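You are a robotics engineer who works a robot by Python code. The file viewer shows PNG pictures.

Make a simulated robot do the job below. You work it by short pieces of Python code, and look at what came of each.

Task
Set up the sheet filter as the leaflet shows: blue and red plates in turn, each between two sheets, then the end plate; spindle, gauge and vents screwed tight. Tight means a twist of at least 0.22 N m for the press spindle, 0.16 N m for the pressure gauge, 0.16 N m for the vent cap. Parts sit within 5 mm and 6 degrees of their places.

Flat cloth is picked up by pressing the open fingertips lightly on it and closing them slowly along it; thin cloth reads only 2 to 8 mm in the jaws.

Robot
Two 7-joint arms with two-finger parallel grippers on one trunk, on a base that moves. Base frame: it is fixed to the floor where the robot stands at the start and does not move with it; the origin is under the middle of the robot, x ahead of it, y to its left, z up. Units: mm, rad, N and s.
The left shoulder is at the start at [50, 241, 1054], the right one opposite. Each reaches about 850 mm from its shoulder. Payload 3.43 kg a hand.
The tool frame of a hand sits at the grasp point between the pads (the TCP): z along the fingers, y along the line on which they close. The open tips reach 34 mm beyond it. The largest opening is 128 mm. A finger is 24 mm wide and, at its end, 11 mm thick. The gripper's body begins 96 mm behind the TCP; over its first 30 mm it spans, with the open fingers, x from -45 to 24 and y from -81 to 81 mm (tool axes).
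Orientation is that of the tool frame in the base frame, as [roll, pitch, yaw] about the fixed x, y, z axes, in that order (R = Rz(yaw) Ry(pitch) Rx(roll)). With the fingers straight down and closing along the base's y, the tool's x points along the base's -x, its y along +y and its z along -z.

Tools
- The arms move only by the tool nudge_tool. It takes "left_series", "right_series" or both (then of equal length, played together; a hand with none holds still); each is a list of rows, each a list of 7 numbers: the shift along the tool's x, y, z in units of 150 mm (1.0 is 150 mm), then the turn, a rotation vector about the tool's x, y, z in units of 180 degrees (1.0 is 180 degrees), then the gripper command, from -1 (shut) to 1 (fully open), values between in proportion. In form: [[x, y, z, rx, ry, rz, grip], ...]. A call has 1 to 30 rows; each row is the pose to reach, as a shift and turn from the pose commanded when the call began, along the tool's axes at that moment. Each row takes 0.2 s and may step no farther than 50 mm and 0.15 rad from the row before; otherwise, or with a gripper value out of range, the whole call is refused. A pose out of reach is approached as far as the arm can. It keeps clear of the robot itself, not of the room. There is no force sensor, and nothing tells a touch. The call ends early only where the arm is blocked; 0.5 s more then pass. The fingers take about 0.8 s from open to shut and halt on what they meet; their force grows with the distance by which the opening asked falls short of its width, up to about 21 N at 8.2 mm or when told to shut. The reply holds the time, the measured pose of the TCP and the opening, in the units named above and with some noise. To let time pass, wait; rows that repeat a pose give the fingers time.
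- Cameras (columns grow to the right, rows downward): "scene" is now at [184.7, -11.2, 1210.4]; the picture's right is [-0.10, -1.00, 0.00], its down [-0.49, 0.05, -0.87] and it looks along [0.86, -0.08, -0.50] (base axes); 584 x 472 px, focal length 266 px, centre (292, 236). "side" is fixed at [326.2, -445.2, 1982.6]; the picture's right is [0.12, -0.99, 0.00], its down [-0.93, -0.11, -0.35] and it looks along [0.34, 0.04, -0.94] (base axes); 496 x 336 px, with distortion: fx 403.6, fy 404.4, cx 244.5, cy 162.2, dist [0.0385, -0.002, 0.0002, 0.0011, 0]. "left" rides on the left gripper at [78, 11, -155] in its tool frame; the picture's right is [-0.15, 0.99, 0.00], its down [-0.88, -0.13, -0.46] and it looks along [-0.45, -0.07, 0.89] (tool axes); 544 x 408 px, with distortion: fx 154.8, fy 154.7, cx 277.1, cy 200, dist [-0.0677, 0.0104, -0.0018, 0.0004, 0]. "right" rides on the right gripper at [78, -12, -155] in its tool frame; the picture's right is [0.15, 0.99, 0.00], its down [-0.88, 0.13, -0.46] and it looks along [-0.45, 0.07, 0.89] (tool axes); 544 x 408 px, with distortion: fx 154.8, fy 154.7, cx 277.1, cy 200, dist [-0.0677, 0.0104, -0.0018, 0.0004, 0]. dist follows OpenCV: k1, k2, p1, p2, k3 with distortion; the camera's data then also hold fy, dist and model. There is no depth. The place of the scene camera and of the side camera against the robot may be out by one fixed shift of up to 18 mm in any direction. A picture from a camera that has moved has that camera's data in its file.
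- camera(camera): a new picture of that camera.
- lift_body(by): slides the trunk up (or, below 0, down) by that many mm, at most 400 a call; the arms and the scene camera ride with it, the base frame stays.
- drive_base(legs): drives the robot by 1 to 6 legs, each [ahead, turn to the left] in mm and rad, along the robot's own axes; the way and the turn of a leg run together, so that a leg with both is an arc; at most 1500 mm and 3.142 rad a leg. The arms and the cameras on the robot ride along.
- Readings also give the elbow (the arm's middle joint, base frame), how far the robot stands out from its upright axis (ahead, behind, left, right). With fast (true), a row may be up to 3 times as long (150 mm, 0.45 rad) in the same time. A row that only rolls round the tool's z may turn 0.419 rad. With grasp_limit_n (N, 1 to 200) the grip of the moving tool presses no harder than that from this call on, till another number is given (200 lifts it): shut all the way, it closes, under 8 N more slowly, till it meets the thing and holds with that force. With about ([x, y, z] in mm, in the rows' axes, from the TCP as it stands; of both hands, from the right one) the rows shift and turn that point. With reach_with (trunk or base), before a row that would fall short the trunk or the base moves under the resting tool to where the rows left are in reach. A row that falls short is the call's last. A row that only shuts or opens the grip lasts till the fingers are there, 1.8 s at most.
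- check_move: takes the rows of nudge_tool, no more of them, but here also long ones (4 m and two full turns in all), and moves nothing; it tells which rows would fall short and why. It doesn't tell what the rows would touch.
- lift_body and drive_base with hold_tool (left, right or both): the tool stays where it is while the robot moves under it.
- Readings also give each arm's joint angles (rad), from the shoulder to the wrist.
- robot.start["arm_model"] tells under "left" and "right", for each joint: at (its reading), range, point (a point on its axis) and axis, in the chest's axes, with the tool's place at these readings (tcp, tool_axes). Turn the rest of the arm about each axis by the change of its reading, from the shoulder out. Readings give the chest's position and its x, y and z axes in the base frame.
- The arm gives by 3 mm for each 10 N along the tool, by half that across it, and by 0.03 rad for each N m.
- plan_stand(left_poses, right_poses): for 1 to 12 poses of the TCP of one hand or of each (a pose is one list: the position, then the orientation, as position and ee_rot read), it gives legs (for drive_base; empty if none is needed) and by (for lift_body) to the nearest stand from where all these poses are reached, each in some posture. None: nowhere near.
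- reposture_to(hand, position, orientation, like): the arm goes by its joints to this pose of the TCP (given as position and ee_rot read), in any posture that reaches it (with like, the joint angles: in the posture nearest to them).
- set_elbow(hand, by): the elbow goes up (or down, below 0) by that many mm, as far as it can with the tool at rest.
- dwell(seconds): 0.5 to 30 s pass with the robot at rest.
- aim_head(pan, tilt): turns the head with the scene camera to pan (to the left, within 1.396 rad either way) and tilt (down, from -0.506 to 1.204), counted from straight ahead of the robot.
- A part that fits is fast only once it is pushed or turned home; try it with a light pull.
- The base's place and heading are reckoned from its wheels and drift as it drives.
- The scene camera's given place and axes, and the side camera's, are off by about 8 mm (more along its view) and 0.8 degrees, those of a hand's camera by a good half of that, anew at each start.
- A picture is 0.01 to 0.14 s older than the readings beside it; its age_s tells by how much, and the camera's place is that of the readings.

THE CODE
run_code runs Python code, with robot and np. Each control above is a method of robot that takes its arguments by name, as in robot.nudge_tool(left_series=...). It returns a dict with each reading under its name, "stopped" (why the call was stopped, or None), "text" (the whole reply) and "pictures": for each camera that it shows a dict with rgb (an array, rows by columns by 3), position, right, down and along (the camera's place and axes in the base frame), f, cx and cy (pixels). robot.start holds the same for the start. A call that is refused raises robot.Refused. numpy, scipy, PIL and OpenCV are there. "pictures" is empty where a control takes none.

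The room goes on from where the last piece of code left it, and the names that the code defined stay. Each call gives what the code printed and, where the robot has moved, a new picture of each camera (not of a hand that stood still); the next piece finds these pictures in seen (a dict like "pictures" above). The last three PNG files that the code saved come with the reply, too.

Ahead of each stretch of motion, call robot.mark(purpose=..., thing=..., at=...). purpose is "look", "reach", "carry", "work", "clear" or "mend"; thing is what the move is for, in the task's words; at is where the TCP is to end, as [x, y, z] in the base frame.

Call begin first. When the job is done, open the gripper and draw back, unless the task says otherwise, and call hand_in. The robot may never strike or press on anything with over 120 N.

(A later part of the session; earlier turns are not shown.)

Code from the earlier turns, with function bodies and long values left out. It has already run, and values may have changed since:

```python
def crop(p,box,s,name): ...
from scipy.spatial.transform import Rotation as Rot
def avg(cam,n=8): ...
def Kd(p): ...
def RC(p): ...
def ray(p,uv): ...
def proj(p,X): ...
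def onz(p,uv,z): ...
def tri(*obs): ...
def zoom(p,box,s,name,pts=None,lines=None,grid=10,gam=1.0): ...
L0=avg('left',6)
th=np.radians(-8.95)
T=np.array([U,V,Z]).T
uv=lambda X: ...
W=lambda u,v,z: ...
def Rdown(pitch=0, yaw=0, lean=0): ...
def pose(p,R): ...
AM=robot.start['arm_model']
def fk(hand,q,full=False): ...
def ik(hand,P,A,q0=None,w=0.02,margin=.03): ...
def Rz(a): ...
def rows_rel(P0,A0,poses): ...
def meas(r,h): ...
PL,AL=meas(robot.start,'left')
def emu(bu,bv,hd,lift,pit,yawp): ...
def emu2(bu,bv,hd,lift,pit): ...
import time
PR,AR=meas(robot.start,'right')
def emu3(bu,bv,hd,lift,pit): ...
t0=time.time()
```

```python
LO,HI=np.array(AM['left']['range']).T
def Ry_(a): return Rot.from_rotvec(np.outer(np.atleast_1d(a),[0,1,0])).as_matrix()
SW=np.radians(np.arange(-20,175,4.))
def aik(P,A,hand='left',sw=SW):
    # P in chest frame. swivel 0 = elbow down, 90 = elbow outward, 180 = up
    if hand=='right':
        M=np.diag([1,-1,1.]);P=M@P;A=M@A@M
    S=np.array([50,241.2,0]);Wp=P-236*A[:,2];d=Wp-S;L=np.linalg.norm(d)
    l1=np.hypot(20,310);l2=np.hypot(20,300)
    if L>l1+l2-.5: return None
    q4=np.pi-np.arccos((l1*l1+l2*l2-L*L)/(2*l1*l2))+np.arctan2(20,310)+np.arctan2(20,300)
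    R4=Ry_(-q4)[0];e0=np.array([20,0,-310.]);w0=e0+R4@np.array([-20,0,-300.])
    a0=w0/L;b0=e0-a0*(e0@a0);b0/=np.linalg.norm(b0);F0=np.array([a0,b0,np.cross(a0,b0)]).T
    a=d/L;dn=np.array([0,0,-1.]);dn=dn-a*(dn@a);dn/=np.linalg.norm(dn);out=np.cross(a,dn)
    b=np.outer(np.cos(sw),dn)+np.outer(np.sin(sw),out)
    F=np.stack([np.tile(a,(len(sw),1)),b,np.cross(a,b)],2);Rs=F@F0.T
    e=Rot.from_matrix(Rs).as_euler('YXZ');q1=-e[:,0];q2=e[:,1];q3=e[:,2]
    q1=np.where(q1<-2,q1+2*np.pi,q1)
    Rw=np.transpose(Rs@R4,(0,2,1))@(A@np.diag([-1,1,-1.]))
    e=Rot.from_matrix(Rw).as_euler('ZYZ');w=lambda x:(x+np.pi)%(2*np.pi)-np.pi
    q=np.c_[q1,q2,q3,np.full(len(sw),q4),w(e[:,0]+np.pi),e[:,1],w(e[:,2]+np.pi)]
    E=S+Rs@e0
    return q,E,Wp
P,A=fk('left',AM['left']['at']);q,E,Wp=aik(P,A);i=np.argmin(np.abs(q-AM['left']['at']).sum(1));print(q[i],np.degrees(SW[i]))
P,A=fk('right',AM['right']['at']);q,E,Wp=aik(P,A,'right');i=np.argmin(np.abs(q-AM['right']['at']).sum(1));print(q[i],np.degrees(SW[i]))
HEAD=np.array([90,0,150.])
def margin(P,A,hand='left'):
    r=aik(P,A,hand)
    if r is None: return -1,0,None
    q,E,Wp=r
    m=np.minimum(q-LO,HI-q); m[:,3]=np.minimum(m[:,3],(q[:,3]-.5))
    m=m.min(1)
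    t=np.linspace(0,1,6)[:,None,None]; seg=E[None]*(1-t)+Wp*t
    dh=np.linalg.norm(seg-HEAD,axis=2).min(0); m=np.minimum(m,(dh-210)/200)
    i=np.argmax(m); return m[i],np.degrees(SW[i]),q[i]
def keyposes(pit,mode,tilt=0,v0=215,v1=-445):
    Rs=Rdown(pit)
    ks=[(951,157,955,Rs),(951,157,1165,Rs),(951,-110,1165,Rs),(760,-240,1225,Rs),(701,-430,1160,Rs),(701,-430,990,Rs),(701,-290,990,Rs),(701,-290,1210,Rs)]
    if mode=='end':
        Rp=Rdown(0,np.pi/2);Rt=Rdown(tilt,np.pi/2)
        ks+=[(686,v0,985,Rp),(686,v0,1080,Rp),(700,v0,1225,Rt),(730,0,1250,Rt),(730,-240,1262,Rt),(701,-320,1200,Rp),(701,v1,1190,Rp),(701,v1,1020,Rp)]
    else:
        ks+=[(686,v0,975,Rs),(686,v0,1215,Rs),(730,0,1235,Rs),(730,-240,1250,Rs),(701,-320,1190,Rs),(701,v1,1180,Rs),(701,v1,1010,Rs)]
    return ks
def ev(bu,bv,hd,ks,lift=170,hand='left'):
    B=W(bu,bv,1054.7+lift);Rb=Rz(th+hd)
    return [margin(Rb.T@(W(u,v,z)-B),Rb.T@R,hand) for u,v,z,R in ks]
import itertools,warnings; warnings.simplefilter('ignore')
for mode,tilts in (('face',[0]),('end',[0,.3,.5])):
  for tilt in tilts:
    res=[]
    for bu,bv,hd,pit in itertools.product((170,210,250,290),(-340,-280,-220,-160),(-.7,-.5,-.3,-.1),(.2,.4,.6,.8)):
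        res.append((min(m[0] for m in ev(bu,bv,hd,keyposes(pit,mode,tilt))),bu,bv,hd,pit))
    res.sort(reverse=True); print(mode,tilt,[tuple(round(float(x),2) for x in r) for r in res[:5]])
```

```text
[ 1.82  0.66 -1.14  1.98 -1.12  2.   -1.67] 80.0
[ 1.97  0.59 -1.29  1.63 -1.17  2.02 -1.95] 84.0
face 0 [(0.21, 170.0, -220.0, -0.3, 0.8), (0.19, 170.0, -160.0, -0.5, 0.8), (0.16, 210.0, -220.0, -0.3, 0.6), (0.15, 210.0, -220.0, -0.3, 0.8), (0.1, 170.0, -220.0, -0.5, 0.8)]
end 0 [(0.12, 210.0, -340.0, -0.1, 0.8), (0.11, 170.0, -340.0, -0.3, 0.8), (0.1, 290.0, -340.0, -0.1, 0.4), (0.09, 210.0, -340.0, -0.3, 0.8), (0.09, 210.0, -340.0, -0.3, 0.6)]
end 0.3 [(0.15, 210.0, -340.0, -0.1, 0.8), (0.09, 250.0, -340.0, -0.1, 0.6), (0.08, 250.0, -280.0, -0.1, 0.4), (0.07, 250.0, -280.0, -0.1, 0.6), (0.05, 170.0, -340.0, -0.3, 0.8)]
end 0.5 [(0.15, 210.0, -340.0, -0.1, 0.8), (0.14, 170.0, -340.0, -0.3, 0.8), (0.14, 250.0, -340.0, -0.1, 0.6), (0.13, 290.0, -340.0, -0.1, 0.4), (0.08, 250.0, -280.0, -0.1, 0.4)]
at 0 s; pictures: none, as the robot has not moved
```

```python
def show(bu,bv,hd,ks,lift=170,hand='left'):
    B=W(bu,bv,1054.7+lift);Rb=Rz(th+hd); print('stand',bu,bv,hd)
    for (u,v,z,R) in ks:
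        P=Rb.T@(W(u,v,z)-B);A=Rb.T@R
        m,s,q=margin(P,A,hand); r=aik(P,A,hand)
        if r is None: print((u,v,z),'far'); continue
        ok=(np.minimum(r[0]-LO,HI-r[0]).min(1)>0.0)
        print((u,v,z),P.round(),'m',round(m,2),'sw',round(s),q,''.join('#' if o else '.' for o in ok))
show(290,-340,-.1,keyposes(.45,'end',.3))
show(210,-220,-.3,keyposes(.7,'face'))
show(290,-210,-.5,keyposes(0,'end',0))
```

```text
stand 290 -340 -0.1
(951, 157, 955) [ 608.  561. -270.] m 0.17 sw 16 [ 0.84  0.61  0.14  1.01 -2.69  1.53  2.82] .......#########.................................
(951, 157, 1165) [608. 561. -60.] m 0.15 sw 12 [ 1.39  0.67 -0.09  0.86 -2.71  1.84  2.84] ......#########..................................
(951, -110, 1165) [635. 295. -60.] m 0.55 sw 96 [ 1.98  0.72 -1.75  1.31 -1.58  1.4  -2.46] .............###########################.........
(760, -240, 1225) [458. 146.   0.] m 0.47 sw 112 [ 2.38  0.64 -1.81  1.9  -1.32  1.5  -1.83] .........................####################....
(701, -430, 1160) [418. -49. -65.] m 0.11 sw 92 [ 1.83  0.04 -1.33  1.73 -1.73  1.87 -1.4 ] ..........................#######################
(701, -430, 990) [ 418.  -49. -235.] m 0.39 sw 96 [ 1.62  0.05 -1.68  1.84 -1.98  1.6  -1.23] .....................###########################.
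(701, -290, 990) [ 404.   91. -235.] m 0.26 sw 84 [ 1.42  0.53 -1.51  2.25 -2.12  1.74 -1.38] .....................##########################..
(701, -290, 1210) [404.  91. -15.] m 0.11 sw 92 [ 1.95  0.48 -1.26  2.02 -1.51  1.89 -1.51] ...........................###################...
(686, 215, 985) [ 339.  592. -240.] m 0.32 sw 80 [-0.59  1.42  0.72  1.6  -1.7   1.69 -1.55] ...................########..................####
(686, 215, 1080) [ 339.  592. -145.] m 0.14 sw 172 [ 2.8   0.53  2.42  1.55 -0.16  0.99 -2.23] ......................###...................#####
(700, 215, 1225) [353. 593.   0.] m -0.02 sw 56 [ 2.97  1.55 -2.21  1.5  -1.61  2.02 -1.55] .................................................
(730, 0, 1250) [404. 382.  25.] m 0.21 sw 84 [ 2.7   1.2  -2.06  1.84 -1.25  1.79 -0.88] .......................######....................
(730, -240, 1262) [428. 143.  37.] m 0.42 sw 116 [ 2.5   0.58 -1.85  1.76 -1.06  1.59 -0.37] ..........................##################.....
(701, -320, 1200) [407.  61. -25.] m 0.5 sw 128 [ 2.42  0.31 -1.99  1.61 -0.77  1.49 -0.39] ..........................######################.
(701, -445, 1190) [419. -63. -35.] m 0.36 sw 116 [ 2.15 -0.02 -1.69  1.24 -0.98  1.64 -0.22] .........................########################
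(701, -445, 1020) [ 419.  -63. -205.] m 0.43 sw 96 [ 1.69  0.03 -1.61  1.47 -1.45  1.55 -0.04] ....................#############################
stand 210 -220 -0.3
(951, 157, 955) [ 596.  579. -270.] m 0.47 sw 108 [ 1.71  1.24 -2.06  1.33 -1.84  0.61 -2.53] .......##.......####################.............
(951, 157, 1165) [596. 579. -60.] m 0.24 sw 96 [ 2.31  1.19 -2.22  1.29 -1.59  1.04 -2.76] ......#........#################.................
(951, -110, 1165) [675. 324. -60.] m 0.73 sw 96 [ 1.92  0.75 -1.74  1.38 -1.9   1.27 -2.17] ............############################.........
(760, -240, 1225) [531. 143.   0.] m 0.52 sw 116 [ 2.3   0.5  -1.86  1.81 -1.64  1.49 -1.59] .........................#####################...
(701, -430, 1160) [531. -56. -65.] m 0.32 sw 108 [ 1.95 -0.08 -1.63  1.4  -1.87  1.68 -1.41] ........................#########################
(701, -430, 990) [ 531.  -56. -235.] m 0.32 sw 92 [ 1.51 -0.08 -1.68  1.46 -2.29  1.66 -1.3 ] ........###........#########################.....
(701, -290, 990) [ 490.   78. -235.] m 0.52 sw 112 [ 1.81  0.28 -1.98  2.   -2.14  1.49 -1.03] ...######...........###########################..
(701, -290, 1210) [490.  78. -15.] m 0.24 sw 108 [ 2.11  0.36 -1.6   1.86 -1.73  1.73 -1.4 ] ...........................######################
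(686, 215, 975) [ 326.  556. -250.] m 0.19 sw 12 [-0.05  0.33  1.05  2.22 -2.48  1.81  2.81] ..###########.......#####.......................#
(686, 215, 1215) [326. 556. -10.] m 0.22 sw 48 [-0.81  1.23  1.69  2.07 -1.69  1.78 -2.78] ..............######.............................
(730, 0, 1235) [432. 364.  10.] m 0.32 sw 84 [ 2.56  1.31 -1.92  2.2  -1.65  1.64 -2.03] ....................#########....................
(730, -240, 1250) [503. 135.  25.] m 0.39 sw 116 [ 2.34  0.5  -1.79  1.85 -1.58  1.57 -1.57] ...........................#####################.
(701, -320, 1190) [499.  50. -35.] m 0.27 sw 108 [ 2.05  0.27 -1.61  1.8  -1.78  1.72 -1.37] ...........................######################
(701, -445, 1180) [536. -70. -45.] m 0.27 sw 104 [ 1.93 -0.14 -1.55  1.29 -1.91  1.73 -1.48] ........................########################.
(701, -445, 1010) [ 536.  -70. -215.] m 0.28 sw 88 [ 1.49 -0.12 -1.6   1.39 -2.32  1.71 -1.36] ..........#........#########################.....
stand 290 -210 -0.5
(951, 157, 955) [ 404.  639. -270.] m 0.1 sw 92 [ 1.36  1.4  -1.43  1.15 -1.58  1.5  -2.9 ] ...................###############...............
(951, 157, 1165) [404. 639. -60.] m 0.03 sw 80 [ 2.26  1.24 -1.94  0.95 -1.57  1.93 -2.97] .......................########..................
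(951, -110, 1165) [532. 405. -60.] m 0.32 sw 108 [ 2.23  0.79 -2.16  1.12 -1.13  1.69 -2.43] ........................#############............
(760, -240, 1225) [427. 199.   0.] m 0.39 sw 120 [ 2.53  0.61 -2.15  1.63 -0.83  1.61 -1.83] ..........................################.......
(701, -430, 1160) [466.   4. -65.] m 0.5 sw 128 [ 2.24  0.1  -1.99  1.31 -0.84  1.48 -1.61] ........................########################.
(701, -430, 990) [ 466.    4. -235.] m 0.59 sw 104 [ 1.74  0.19 -1.78  1.47 -1.39  1.41 -1.39] ..................############################...
(701, -290, 990) [ 399.  127. -235.] m 0.53 sw 100 [ 1.75  0.64 -1.78  1.98 -1.47  1.42 -1.32] .....................######################......
(701, -290, 1210) [399. 127. -15.] m 0.47 sw 124 [ 2.49  0.5  -2.04  1.72 -0.79  1.53 -1.63] ..........................###################....
(686, 215, 985) [ 144.  563. -240.] m 0.07 sw 68 [-1.09  0.79  1.41  2.11 -1.77  1.9  -1.31] .....................##..........................
(686, 215, 1080) [ 144.  563. -145.] m -0.08 sw 64 [-1.2   0.93  1.75  2.06 -1.55  2.09 -1.23] .................................................
(700, 215, 1225) [156. 570.   0.] m -0.24 sw 172 [ 3.21  0.14  1.96  1.77 -0.12  1.28 -2.21] .................................................
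(730, 0, 1250) [285. 395.  25.] m -0.12 sw 76 [ 2.96  1.3  -2.21  1.91 -0.99  2.13 -0.41] .................................................
(730, -240, 1262) [401. 185.  37.] m 0.32 sw 124 [ 2.65  0.57 -2.16  1.63 -0.72  1.66 -0.25] ............................###############......
(701, -320, 1200) [413. 101. -25.] m 0.5 sw 128 [ 2.47  0.4  -2.07  1.65 -0.77  1.48 -0.07] ..........................####################...
(701, -445, 1190) [473.  -9. -35.] m 0.44 sw 128 [ 2.25  0.04 -1.96  1.16 -0.82  1.57 -0.08] .........................#######################.
(701, -445, 1020) [ 473.   -9. -205.] m 0.54 sw 104 [ 1.78  0.14 -1.75  1.4  -1.34  1.46  0.15] ...................###########################...
at 0 s; pictures: none, as the robot has not moved
```

```python
def margin(P,A,hand='left'):
    r=aik(P,A,hand)
    if r is None: return -1,0,None
    q,E,Wp=r
    m=np.minimum(q-LO,HI-q); m[:,3]=np.minimum(m[:,3],(q[:,3]-.45))
    m=m.min(1); m=np.where((q[:,0]>0.5)&(q[:,2]<0),m,-1)
    i=np.argmax(m); return m[i],np.degrees(SW[i]),q[i]
def keyposes(pit,tilt=0,v0=215,v1=-442):
    Rs=Rdown(pit,np.pi)
    ks=[(951,157,955,Rs),(951,157,1165,Rs),(951,-110,1165,Rs),(760,-240,1225,Rs),(701,-425,1160,Rs),(701,-425,990,Rs),(701,-290,990,Rs),(701,-290,1210,Rs)]
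    Rp=Rdown(0,np.pi/2);Rt=Rdown(tilt,np.pi/2)
    ks+=[(686,v0,985,Rp),(686,v0,1050,Rp),(710,v0,1140,Rt),(730,v0,1225,Rt),(760,0,1250,Rt),(750,-240,1262,Rt),(701,-320,1200,Rp),(701,v1,1190,Rp),(701,v1,1020,Rp)]
    return ks
for tilt in (0,.2):
    res=[]
    for bu,bv,hd,pit in itertools.product((230,260,290,320),(-380,-340,-300,-260),(-.2,-.1,0,.1,.2),(.4,.55,.7)):
        res.append((min(m[0] for m in ev(bu,bv,hd,keyposes(pit,tilt))),bu,bv,hd,pit))
    res.sort(reverse=True); print(tilt,[tuple(round(float(x),2) for x in r) for r in res[:10]])
show(280,-320,0,keyposes(.6,0))
```

```text
0 [(0.17, 320.0, -380.0, 0.2, 0.7), (0.17, 320.0, -340.0, 0.1, 0.7), (0.17, 320.0, -340.0, 0.1, 0.55), (0.17, 320.0, -340.0, 0.1, 0.4), (0.16, 290.0, -380.0, 0.1, 0.7), (0.15, 320.0, -380.0, 0.1, 0.55), (0.15, 260.0, -340.0, 0.0, 0.7), (0.15, 260.0, -340.0, 0.0, 0.55), (0.14, 290.0, -340.0, 0.0, 0.7), (0.14, 290.0, -340.0, 0.0, 0.55)]
0.2 [(0.23, 230.0, -340.0, -0.1, 0.7), (0.22, 260.0, -380.0, 0.0, 0.7), (0.22, 260.0, -340.0, 0.0, 0.7), (0.21, 290.0, -380.0, 0.1, 0.7), (0.21, 290.0, -340.0, 0.0, 0.7), (0.21, 290.0, -340.0, 0.0, 0.55), (0.21, 290.0, -380.0, 0.0, 0.55), (0.2, 320.0, -380.0, 0.1, 0.55), (0.19, 320.0, -380.0, 0.2, 0.7), (0.18, 230.0, -380.0, -0.1, 0.7)]
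stand 280 -320 0
(951, 157, 955) [ 671.  477. -270.] m 0.61 sw 52 [ 0.93  0.79 -0.55  1.06 -2.21  1.17 -0.03] ......#################################..........
(951, 157, 1165) [671. 477. -60.] m 0.52 sw 56 [ 1.52  0.84 -0.9   0.97 -2.    1.46  0.01] ......###############################............
(951, -110, 1165) [671. 210. -60.] m 0.78 sw 100 [ 1.95  0.58 -1.76  1.32 -1.68  1.23  0.78] ##........###############################........
(760, -240, 1225) [480.  80.   0.] m 0.59 sw 116 [ 2.32  0.48 -1.76  1.89 -1.48  1.41  1.39] ........................########################.
(701, -425, 1160) [ 421. -105.  -65.] m 0.31 sw 112 [ 2.05 -0.09 -1.56  1.67 -1.68  1.61  1.75] .........................########################
(701, -425, 990) [ 421. -105. -235.] m 0.29 sw 88 [ 1.48 -0.11 -1.63  1.75 -2.24  1.71  1.83] ..................##########################.....
(701, -290, 990) [ 421.   30. -235.] m 0.34 sw 92 [ 1.54  0.33 -1.69  2.17 -2.24  1.65  1.85] ..##................#############################
(701, -290, 1210) [421.  30. -15.] m 0.52 sw 120 [ 2.32  0.35 -1.67  1.99 -1.46  1.47  1.63] ..........................######################.
(686, 215, 985) [ 406.  535. -240.] m 0.47 sw 92 [ 1.73  1.45 -1.76  1.56 -1.55  1.54 -1.47] ...................############..................
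(686, 215, 1050) [ 406.  535. -175.] m 0.32 sw 88 [ 2.1   1.43 -1.98  1.54 -1.5   1.69 -1.47] .....................#########...................
(710, 215, 1140) [430. 535. -85.] m 0.22 sw 92 [ 2.44  1.22 -2.24  1.34 -1.35  1.78 -1.53] .......................########..................
(730, 215, 1225) [450. 535.   0.] m 0.14 sw 100 [ 2.52  0.98 -2.35  1.04 -1.19  1.87 -1.66] ..........................#######................
(760, 0, 1250) [480. 320.  25.] m 0.26 sw 116 [ 2.53  0.68 -2.29  1.3  -0.9   1.74 -1.16] ............................##########...........
(750, -240, 1262) [470.  80.  37.] m 0.36 sw 136 [ 2.47  0.18 -2.15  1.2  -0.64  1.64 -0.79] ............................##################...
(701, -320, 1200) [421.  -0. -25.] m 0.51 sw 132 [ 2.38  0.12 -1.97  1.41 -0.74  1.5  -0.48] ..........................#######################
(701, -442, 1190) [ 421. -122.  -35.] m 0.17 sw 108 [ 2.06 -0.23 -1.55  0.98 -1.12  1.75 -0.31] .........................######################..
(701, -442, 1020) [ 421. -122. -205.] m 0.24 sw 92 [ 1.64 -0.17 -1.55  1.24 -1.51  1.6  -0.17] ..................###########################....
at 0 s; pictures: none, as the robot has not moved
```

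```python
def emu4(bu,bv,hd,lift,pit):
    B=W(bu,bv,lift);Rb=Rz(th+hd)
    f=lambda u,v,z,R:(Rb.T@(W(u,v,z)-B),Rb.T@R,0)
    Rs=Rdown(pit,np.pi);Rp=Rdown(0,np.pi/2);Rh=Rdown(pit/2,.75*np.pi)
    a=[f(750,-110,1200,Rp),f(800,-110,1200,Rs),f(701,-290,1200,Rs),f(701,-290,990,Rs),f(701,-290,1070,Rs),
        f(720,-50,1070,Rh),f(686,215,1050,Rp),f(686,215,985,Rp),f(686,215,1050,Rp),f(730,215,1225,Rp),f(760,0,1250,Rp),f(740,-240,1262,Rp),f(701,-442,1190,Rp),f(701,-442,1020,Rp),f(701,-400,1020,Rp),f(701,-400,1080,Rp),f(800,-150,1080,Rh),f(951,157,1020,Rs),f(951,157,955,Rs),f(951,157,1170,Rs)]
    b=[f(750,-110,1200,Rp),f(800,-110,1200,Rs),f(951,-110,955,Rs),f(951,-110,1170,Rs),f(800,-240,1230,Rs),f(701,-425,1170,Rs),f(701,-425,990,Rs),f(701,-425,1070,Rs),f(720,-200,1070,Rh),f(686,-35,1050,Rp),f(686,-35,985,Rp),f(686,-35,1050,Rp),f(730,-35,1225,Rp),f(730,-240,1262,Rp),f(701,-330,1200,Rp),f(701,-330,1020,Rp),f(701,-280,1020,Rp)]
    return a,b
for cfg in [(285,-330,0,170,.55),(275,-320,0,170,.6),(290,-345,0,170,.55)]:
    print(cfg)
    for ps in emu4(*cfg):
        try: print('   ',robot.check_move(left_series=rows_rel(PL,AL,ps),right_series=rows_rel(PR,AR,[(np.array([430,-420,1000.]),AR,1)]*len(ps)))['text'][:260])
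        except Exception as e: print('ref',e)
```

```text
(285, -330, 0, 170, 0.55)
    every row is in reach
    every row is in reach
(275, -320, 0, 170, 0.6)
    every row is in reach
    every row is in reach
(290, -345, 0, 170, 0.55)
    every row is in reach
    every row is in reach
at 0 s; pictures: scene, side
```

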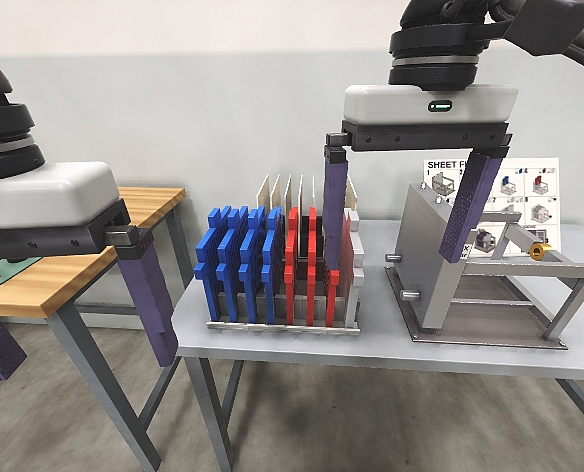

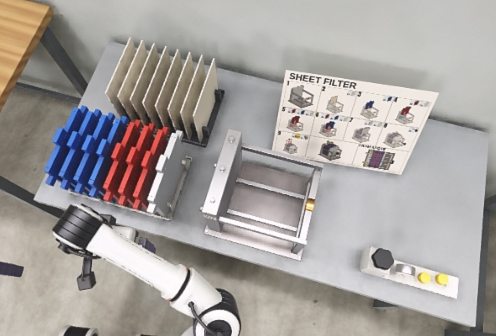

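```python
robot.mark(purpose='reach',thing='filter sheet',at=[float(x) for x in W(624,-180,1193)])
r=robot.lift_body(by=170); print(r['text'])
S1=avg('side',6); C1=avg('scene',8); R1=avg('right',6); L1=avg('left',6)
from scipy.optimize import fsolve
Rr=150.
phi,Ls=fsolve(lambda x:[x[1]*np.cos(x[0])+Rr*np.sin(x[0])-283,x[1]*np.sin(x[0])+Rr*(1-np.cos(x[0]))-330],[1,300])
legs=[[0,float(th-phi)],[float(Ls),0],[float(Rr*phi),float(phi)]]; print(legs)
r=robot.drive_base(legs=legs); print(r['text'],r['stopped'])
```

```text
time: 2.7
left_position: [341.5, 150.7, 1191.4]
left_ee_rot: [-3.14, 0.0, -3.142]
left_opening: 127.9
left_joint angles: [1.808, 0.656, -1.124, 1.986, -1.121, 2.011, -1.665]
left_elbow: [297.9, 417.3, 1290.9]
right_position: [411.1, -156.9, 1235.1]
right_ee_rot: [3.141, -0.002, 3.139]
right_opening: 127.8
right_joint angles: [1.983, 0.59, -1.312, 1.635, -1.157, 2.012, -1.955]
right_elbow: [292.4, -395.5, 1335.1]
trunk travel left (down, up): [-395.0, 6.0]
robot x, y, heading: [0.1, 0.9, 0.003]
stands out: [457.0, 280.0, 484.0, 466.0]
chest position: [0.4, -0.1, 1223.5]
chest axes: [[1.0, 0.0, -0.0001], [0.0, 1.0, 0.0], [0.0001, 0.0, 1.0]]
head pan, tilt: [-0.098, 0.52]
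[[0, -1.1863795650019195], [299.9816661065562, 0], [154.52588954226405, 1.030172596948427]]
time: 10.4
left_position: [596.0, -285.0, 1192.9]
left_ee_rot: [3.141, 0.001, 2.979]
left_opening: 127.9
left_joint angles: [1.808, 0.656, -1.121, 1.984, -1.121, 2.014, -1.665]
left_elbow: [595.8, -17.6, 1291.2]
right_position: [615.7, -598.7, 1235.9]
right_ee_rot: [-3.141, 0.0, 2.98]
right_opening: 127.8
right_joint angles: [1.983, 0.59, -1.311, 1.634, -1.159, 2.014, -1.957]
right_elbow: [461.2, -819.7, 1336.0]
trunk travel left (down, up): [-394.0, 7.0]
robot x, y, heading: [233.9, -379.6, -0.162]
stands out: [457.0, 280.0, 484.0, 466.0]
chest position: [235.4, -378.5, 1223.6]
chest axes: [[0.9869, -0.1614, 0.0001], [0.1614, 0.9869, 0.0004], [-0.0001, -0.0003, 1.0]]
head pan, tilt: [-0.098, 0.52] None
at 10 s; pictures: scene, right, left, side
```

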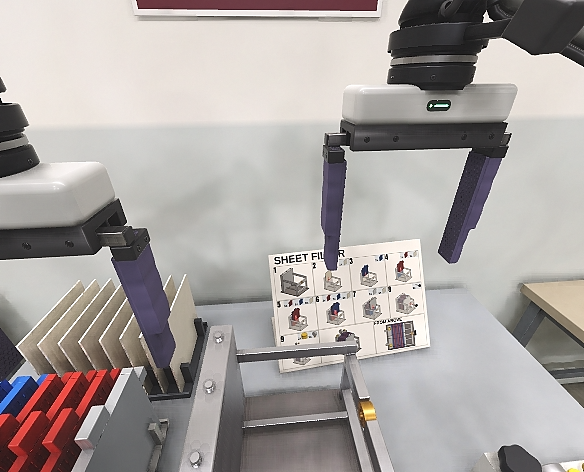

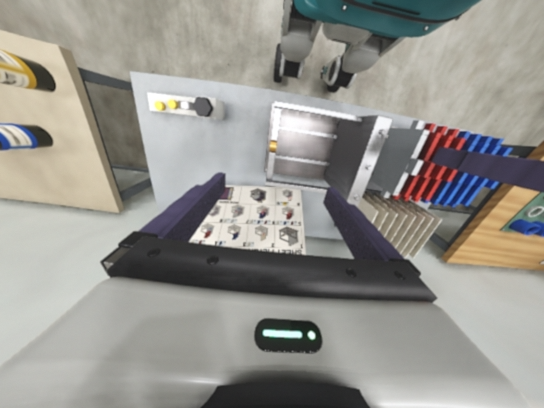

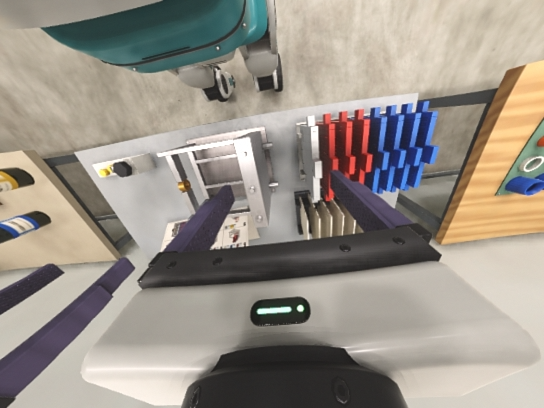

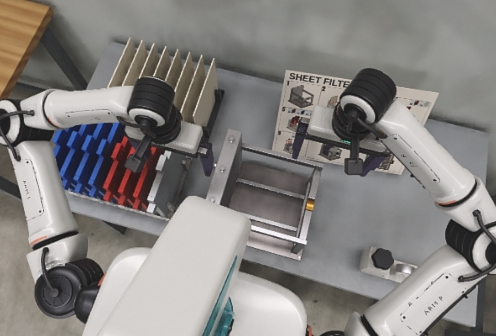

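```python
S2=avg('side',8); C2=avg('scene',10); R2=avg('right',10); L2=avg('left',10)
r2=robot.camera(camera='left'); print(r2['text'])
print(uv(C2['position']),C2['along']@T)
robot.mark(purpose='look',thing='sheet filter frame and racks',at=[596,-285,1193])
r=robot.aim_head(pan=0.35,tilt=1.0); print(r['text'])
C3=avg('scene',12); S3=avg('side',8); print(uv(C3['position']),C3['along']@T)
zoom(C3,(0,0,584,472),2.4,'a.png',grid=20)
```

```text
taken
[ 475.26 -349.52 1379.8 ] [ 0.86 -0.09 -0.5 ]
time: 11.7
left_position: [595.3, -283.4, 1192.0]
left_ee_rot: [3.141, 0.001, 2.979]
left_opening: 127.9
left_joint angles: [1.808, 0.656, -1.121, 1.984, -1.121, 2.014, -1.665]
left_elbow: [594.3, -12.3, 1290.9]
right_position: [616.2, -598.1, 1235.1]
right_ee_rot: [-3.141, 0.0, 2.98]
right_opening: 127.8
right_joint angles: [1.983, 0.59, -1.311, 1.634, -1.159, 2.014, -1.957]
right_elbow: [461.8, -814.7, 1335.3]
trunk travel left (down, up): [-394.0, 7.0]
robot x, y, heading: [234.0, -379.6, -0.162]
stands out: [457.0, 280.0, 484.0, 465.0]
chest position: [235.6, -378.2, 1223.6]
chest axes: [[0.9869, -0.161, 0.0], [0.161, 0.9869, 0.0], [0.0, 0.0, 1.0]]
head pan, tilt: [0.349, 0.998]
[ 440.96 -308.45 1330.8 ] [ 0.51  0.18 -0.84]
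at 12 s; pictures: scene, side, a.png
```

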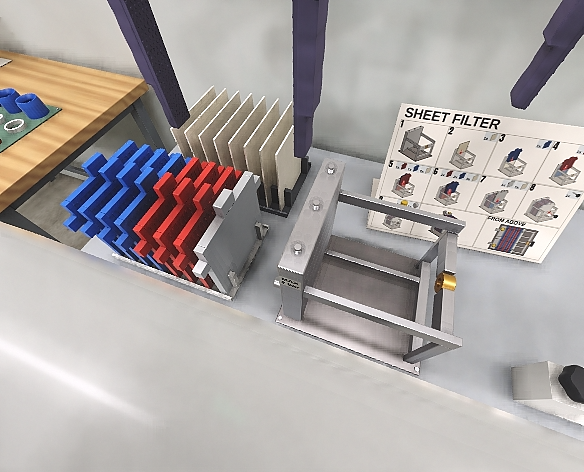

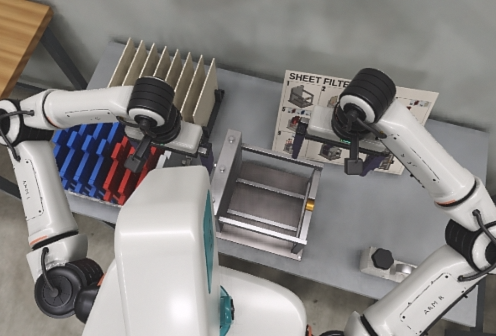

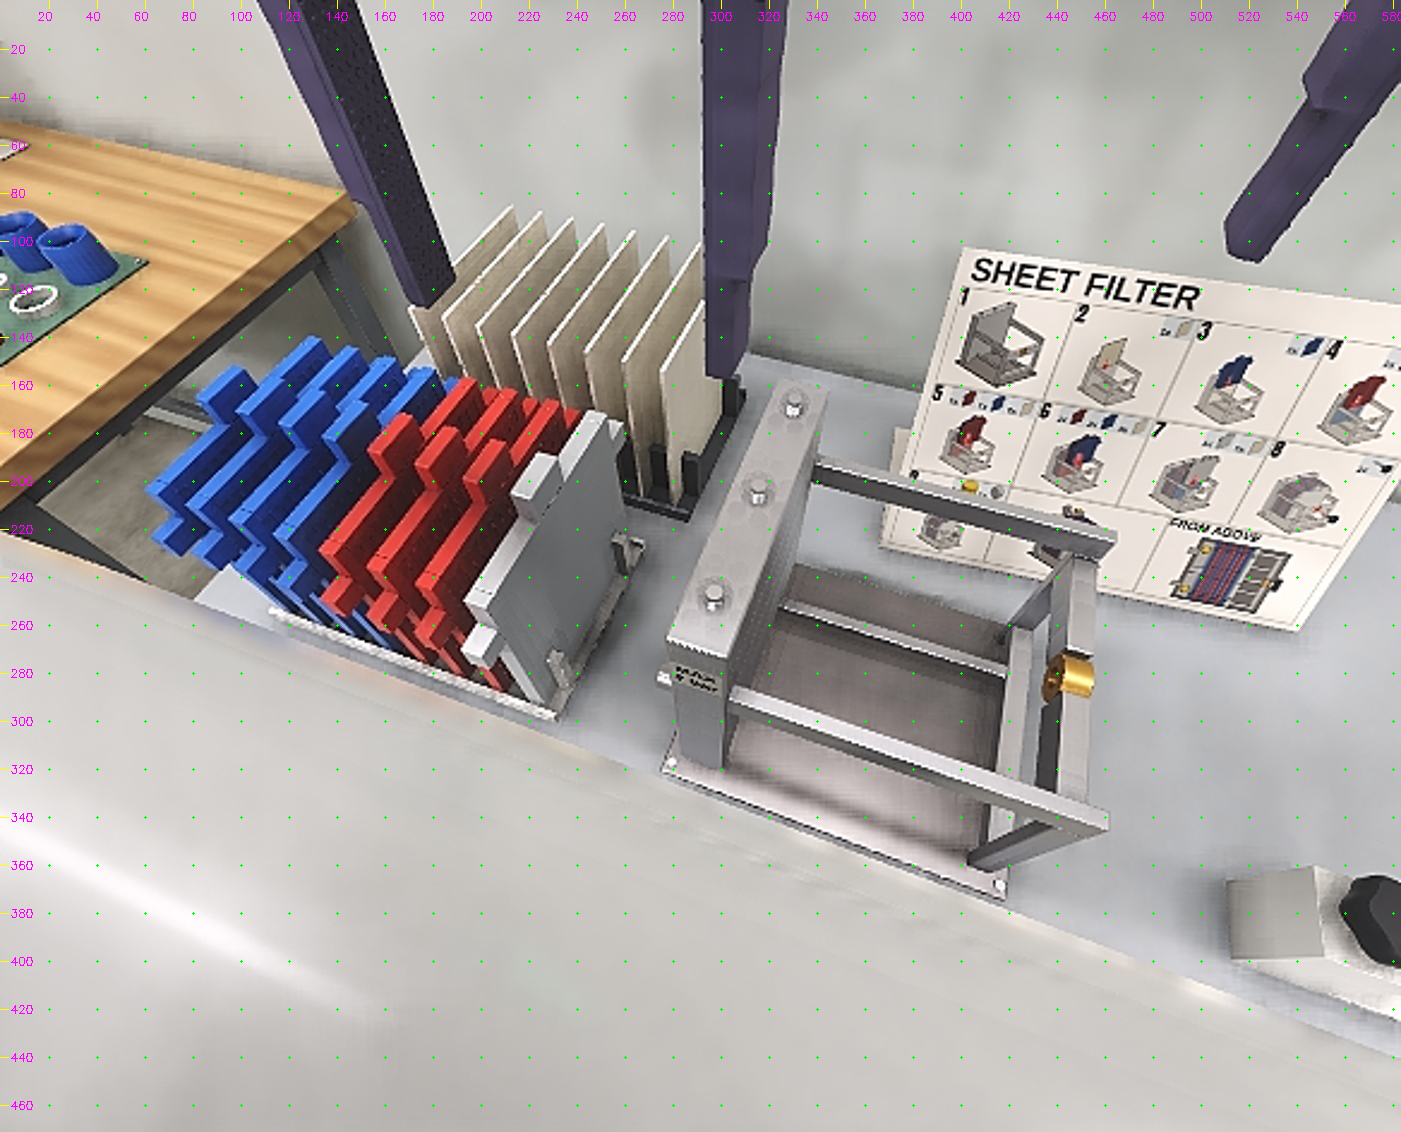

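```python
zoom(C3,(360,95,584,270),6,'a.png',grid=0)
zoom(C3,(265,150,475,385),5.5,'b.png')
zoom(C3,(50,75,320,310),5,'c.png')
```

```text
at 12 s; pictures: a.png, b.png, c.png
```

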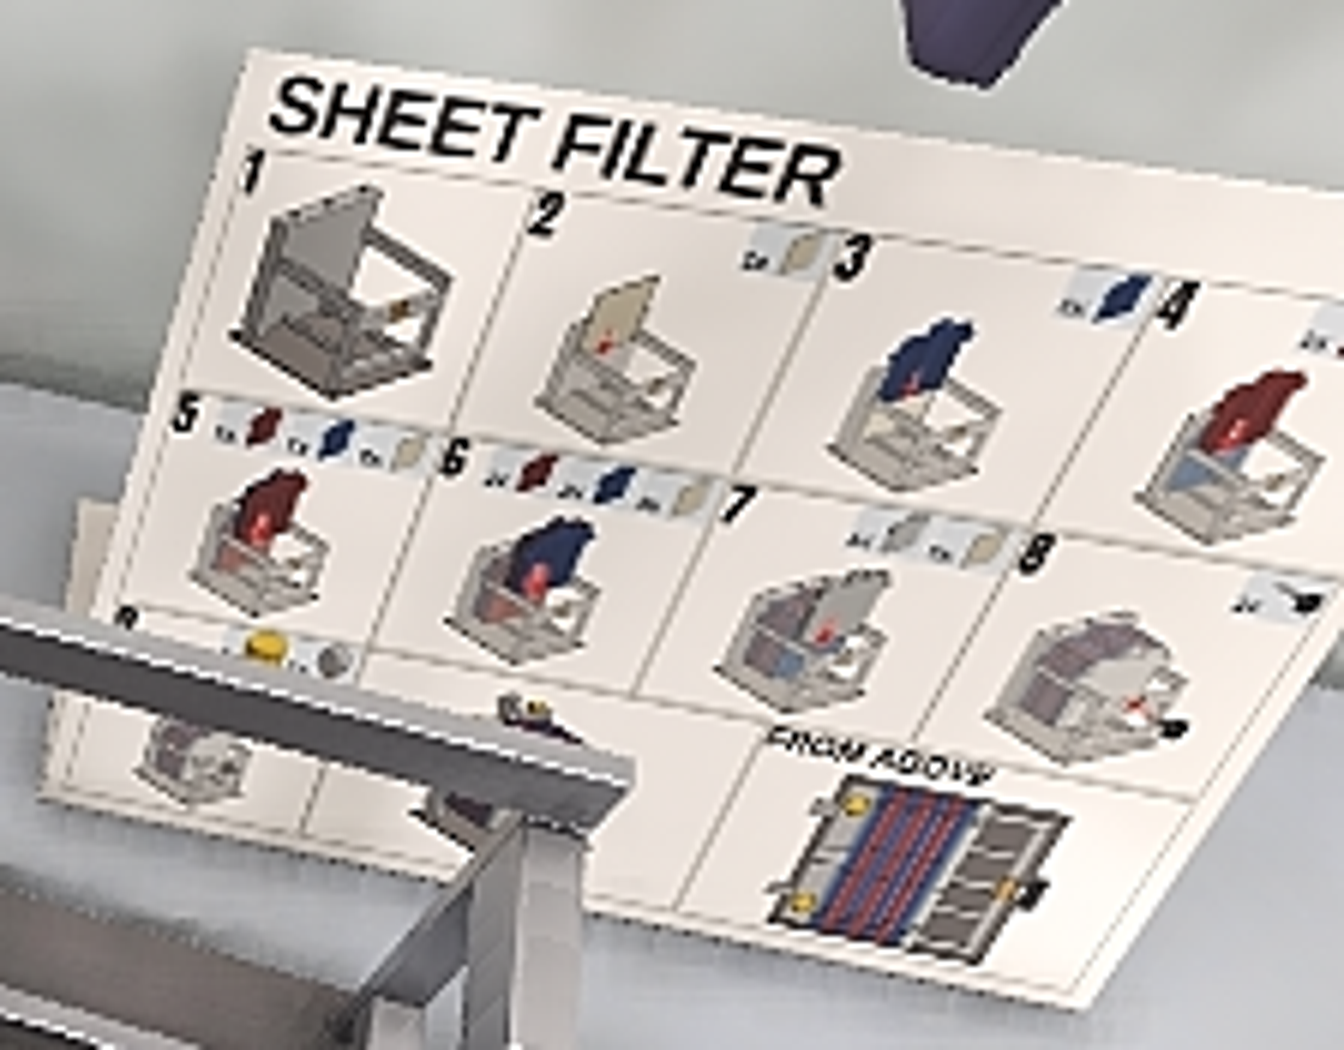

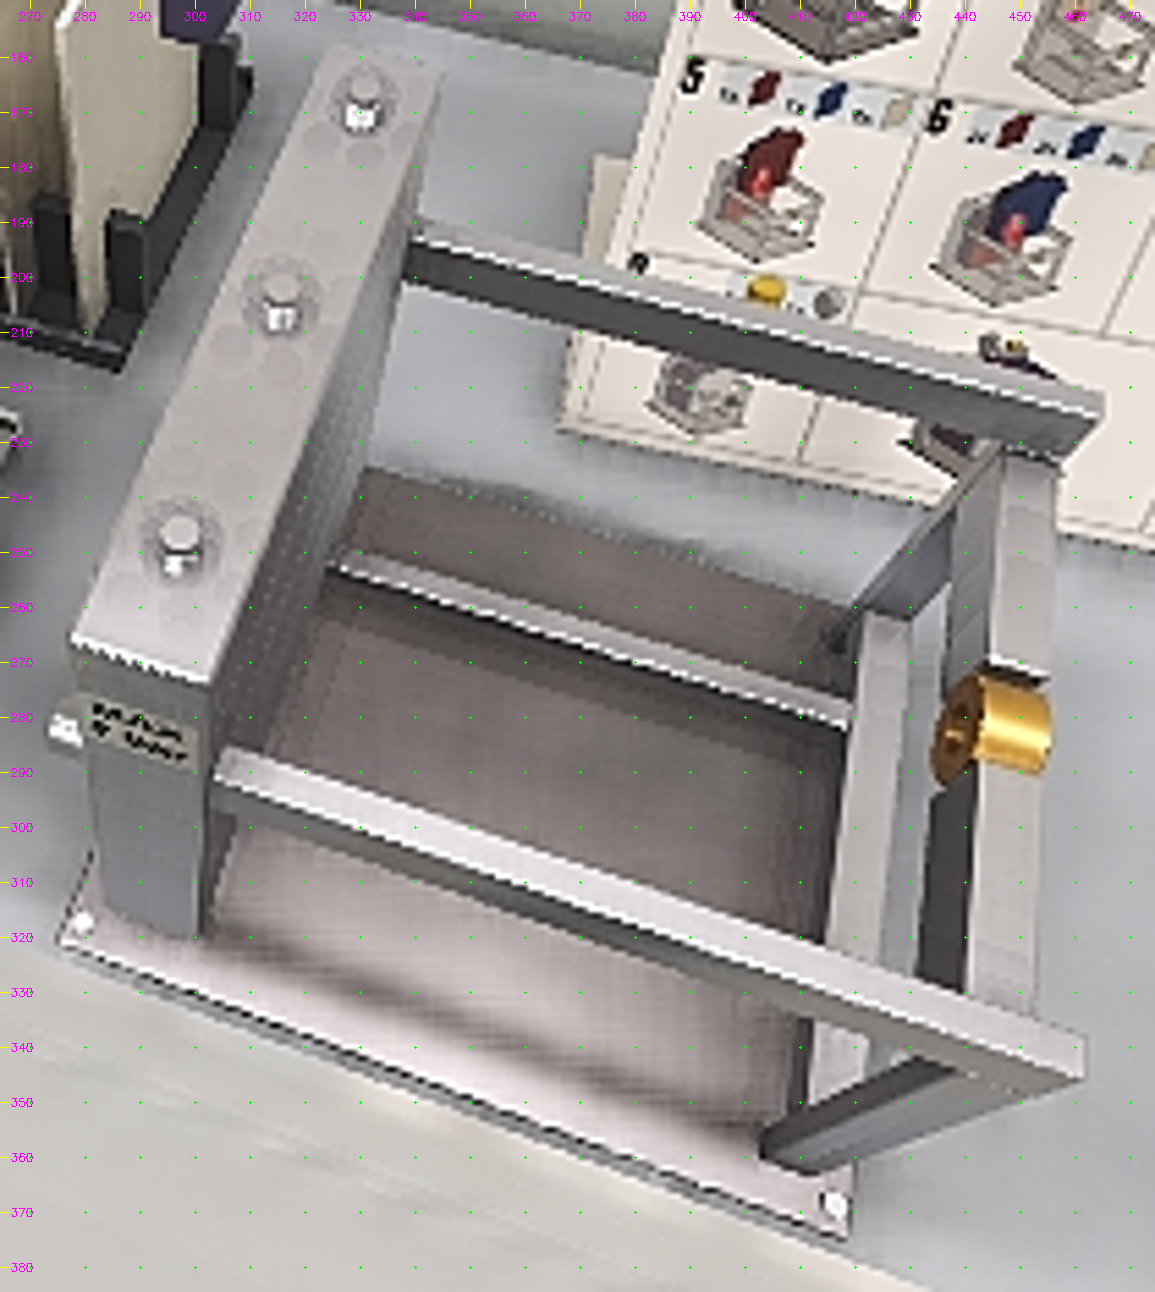

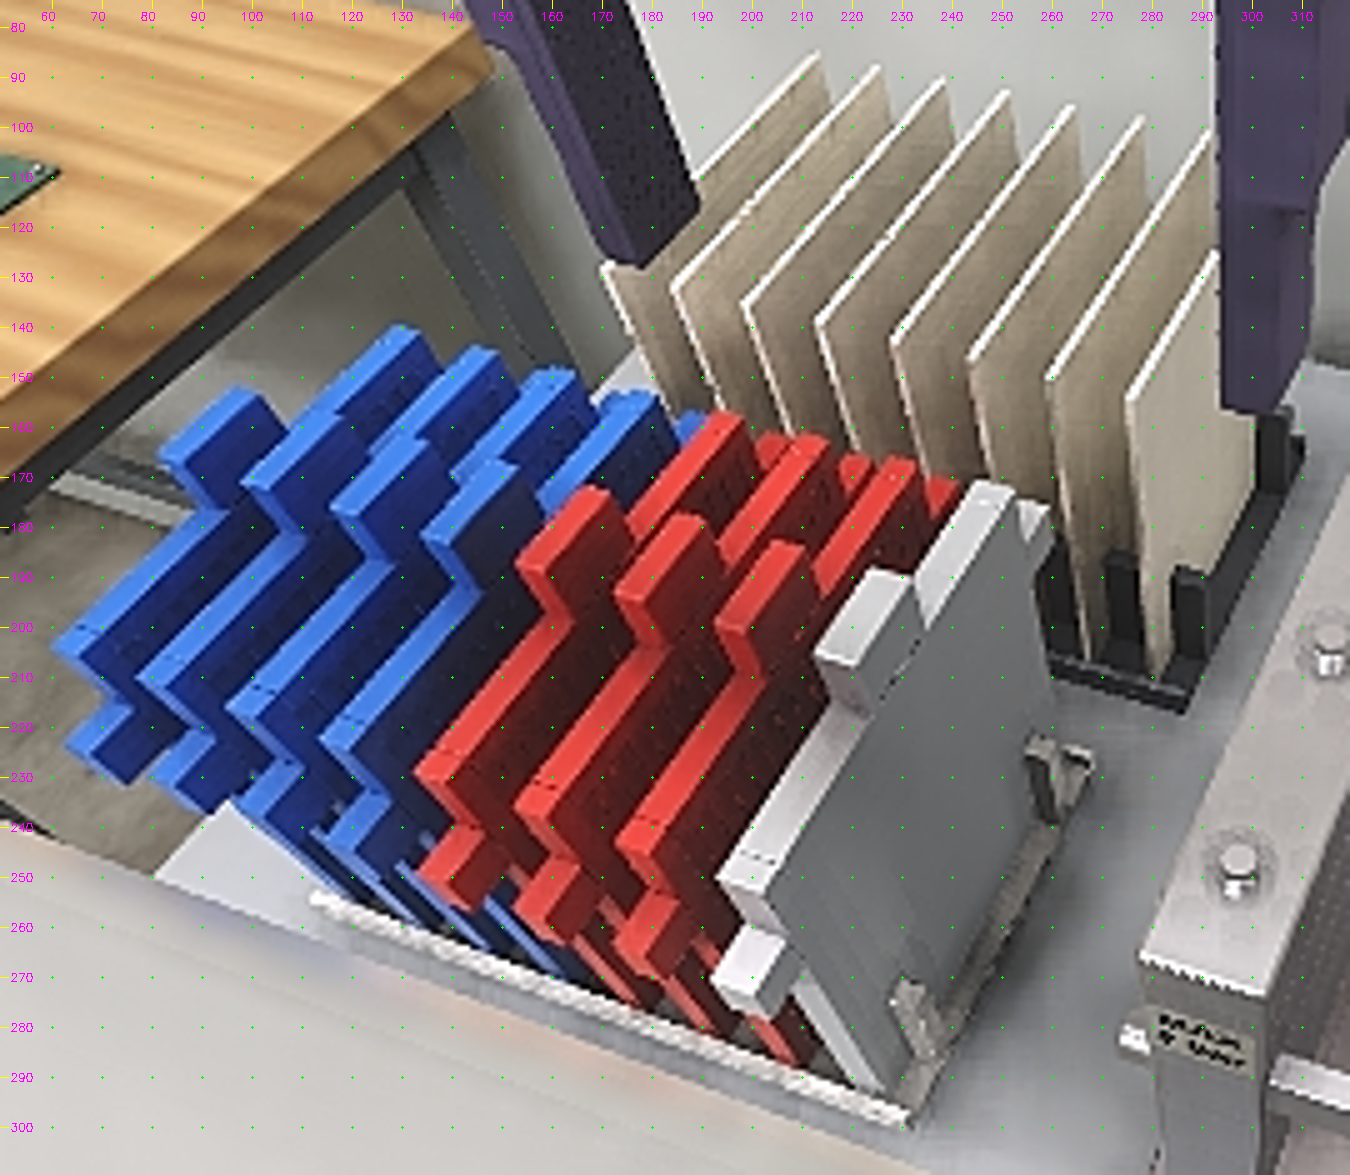

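```python
for i in range(3):
    r=robot.camera(camera='left'); print([k for k in r], r['pictures']['left']['position'], r['pictures']['left']['along']*100, r['pictures']['left']['right']*100)
for i in range(3):
    r=robot.camera(camera='scene'); print(r['pictures']['scene']['position'], r['pictures']['scene']['along']*100)
L3=avg('left',10);R3=avg('right',10)
print(L2['position'],L3['position'],L1['position'],L0['position'])
zoom(L3,(150,90,450,260),4.6,'a.png')
zoom(R3,(130,70,430,240),4.6,'b.png')
zoom(C2,(0,230,450,472),3.1,'c.png',grid=20)
```

```text
['stopped', 'text', 'taken', 'pictures'] [ 520.8 -259.9 1348.5] [ 43.47 -13.99 -88.97] [30.36 95.28 -0.15]
['stopped', 'text', 'taken', 'pictures'] [ 520.8 -259.9 1348.5] [ 43.47 -13.99 -88.97] [30.36 95.28 -0.15]
['stopped', 'text', 'taken', 'pictures'] [ 520.8 -259.9 1348.5] [ 43.47 -13.99 -88.97] [30.36 95.28 -0.15]
[ 387.6 -373.3 1330.8] [ 53.16  10.12 -84.09]
[ 387.6 -373.3 1330.8] [ 53.16  10.12 -84.09]
[ 387.6 -373.3 1330.8] [ 53.16  10.12 -84.09]
[ 520.5 -260.4 1348.6] [ 520.8 -259.9 1348.5] [ 263.1  161.8 1348. ] [ 262.5  161.3 1178.8]
at 12 s; pictures: a.png, b.png, c.png
```

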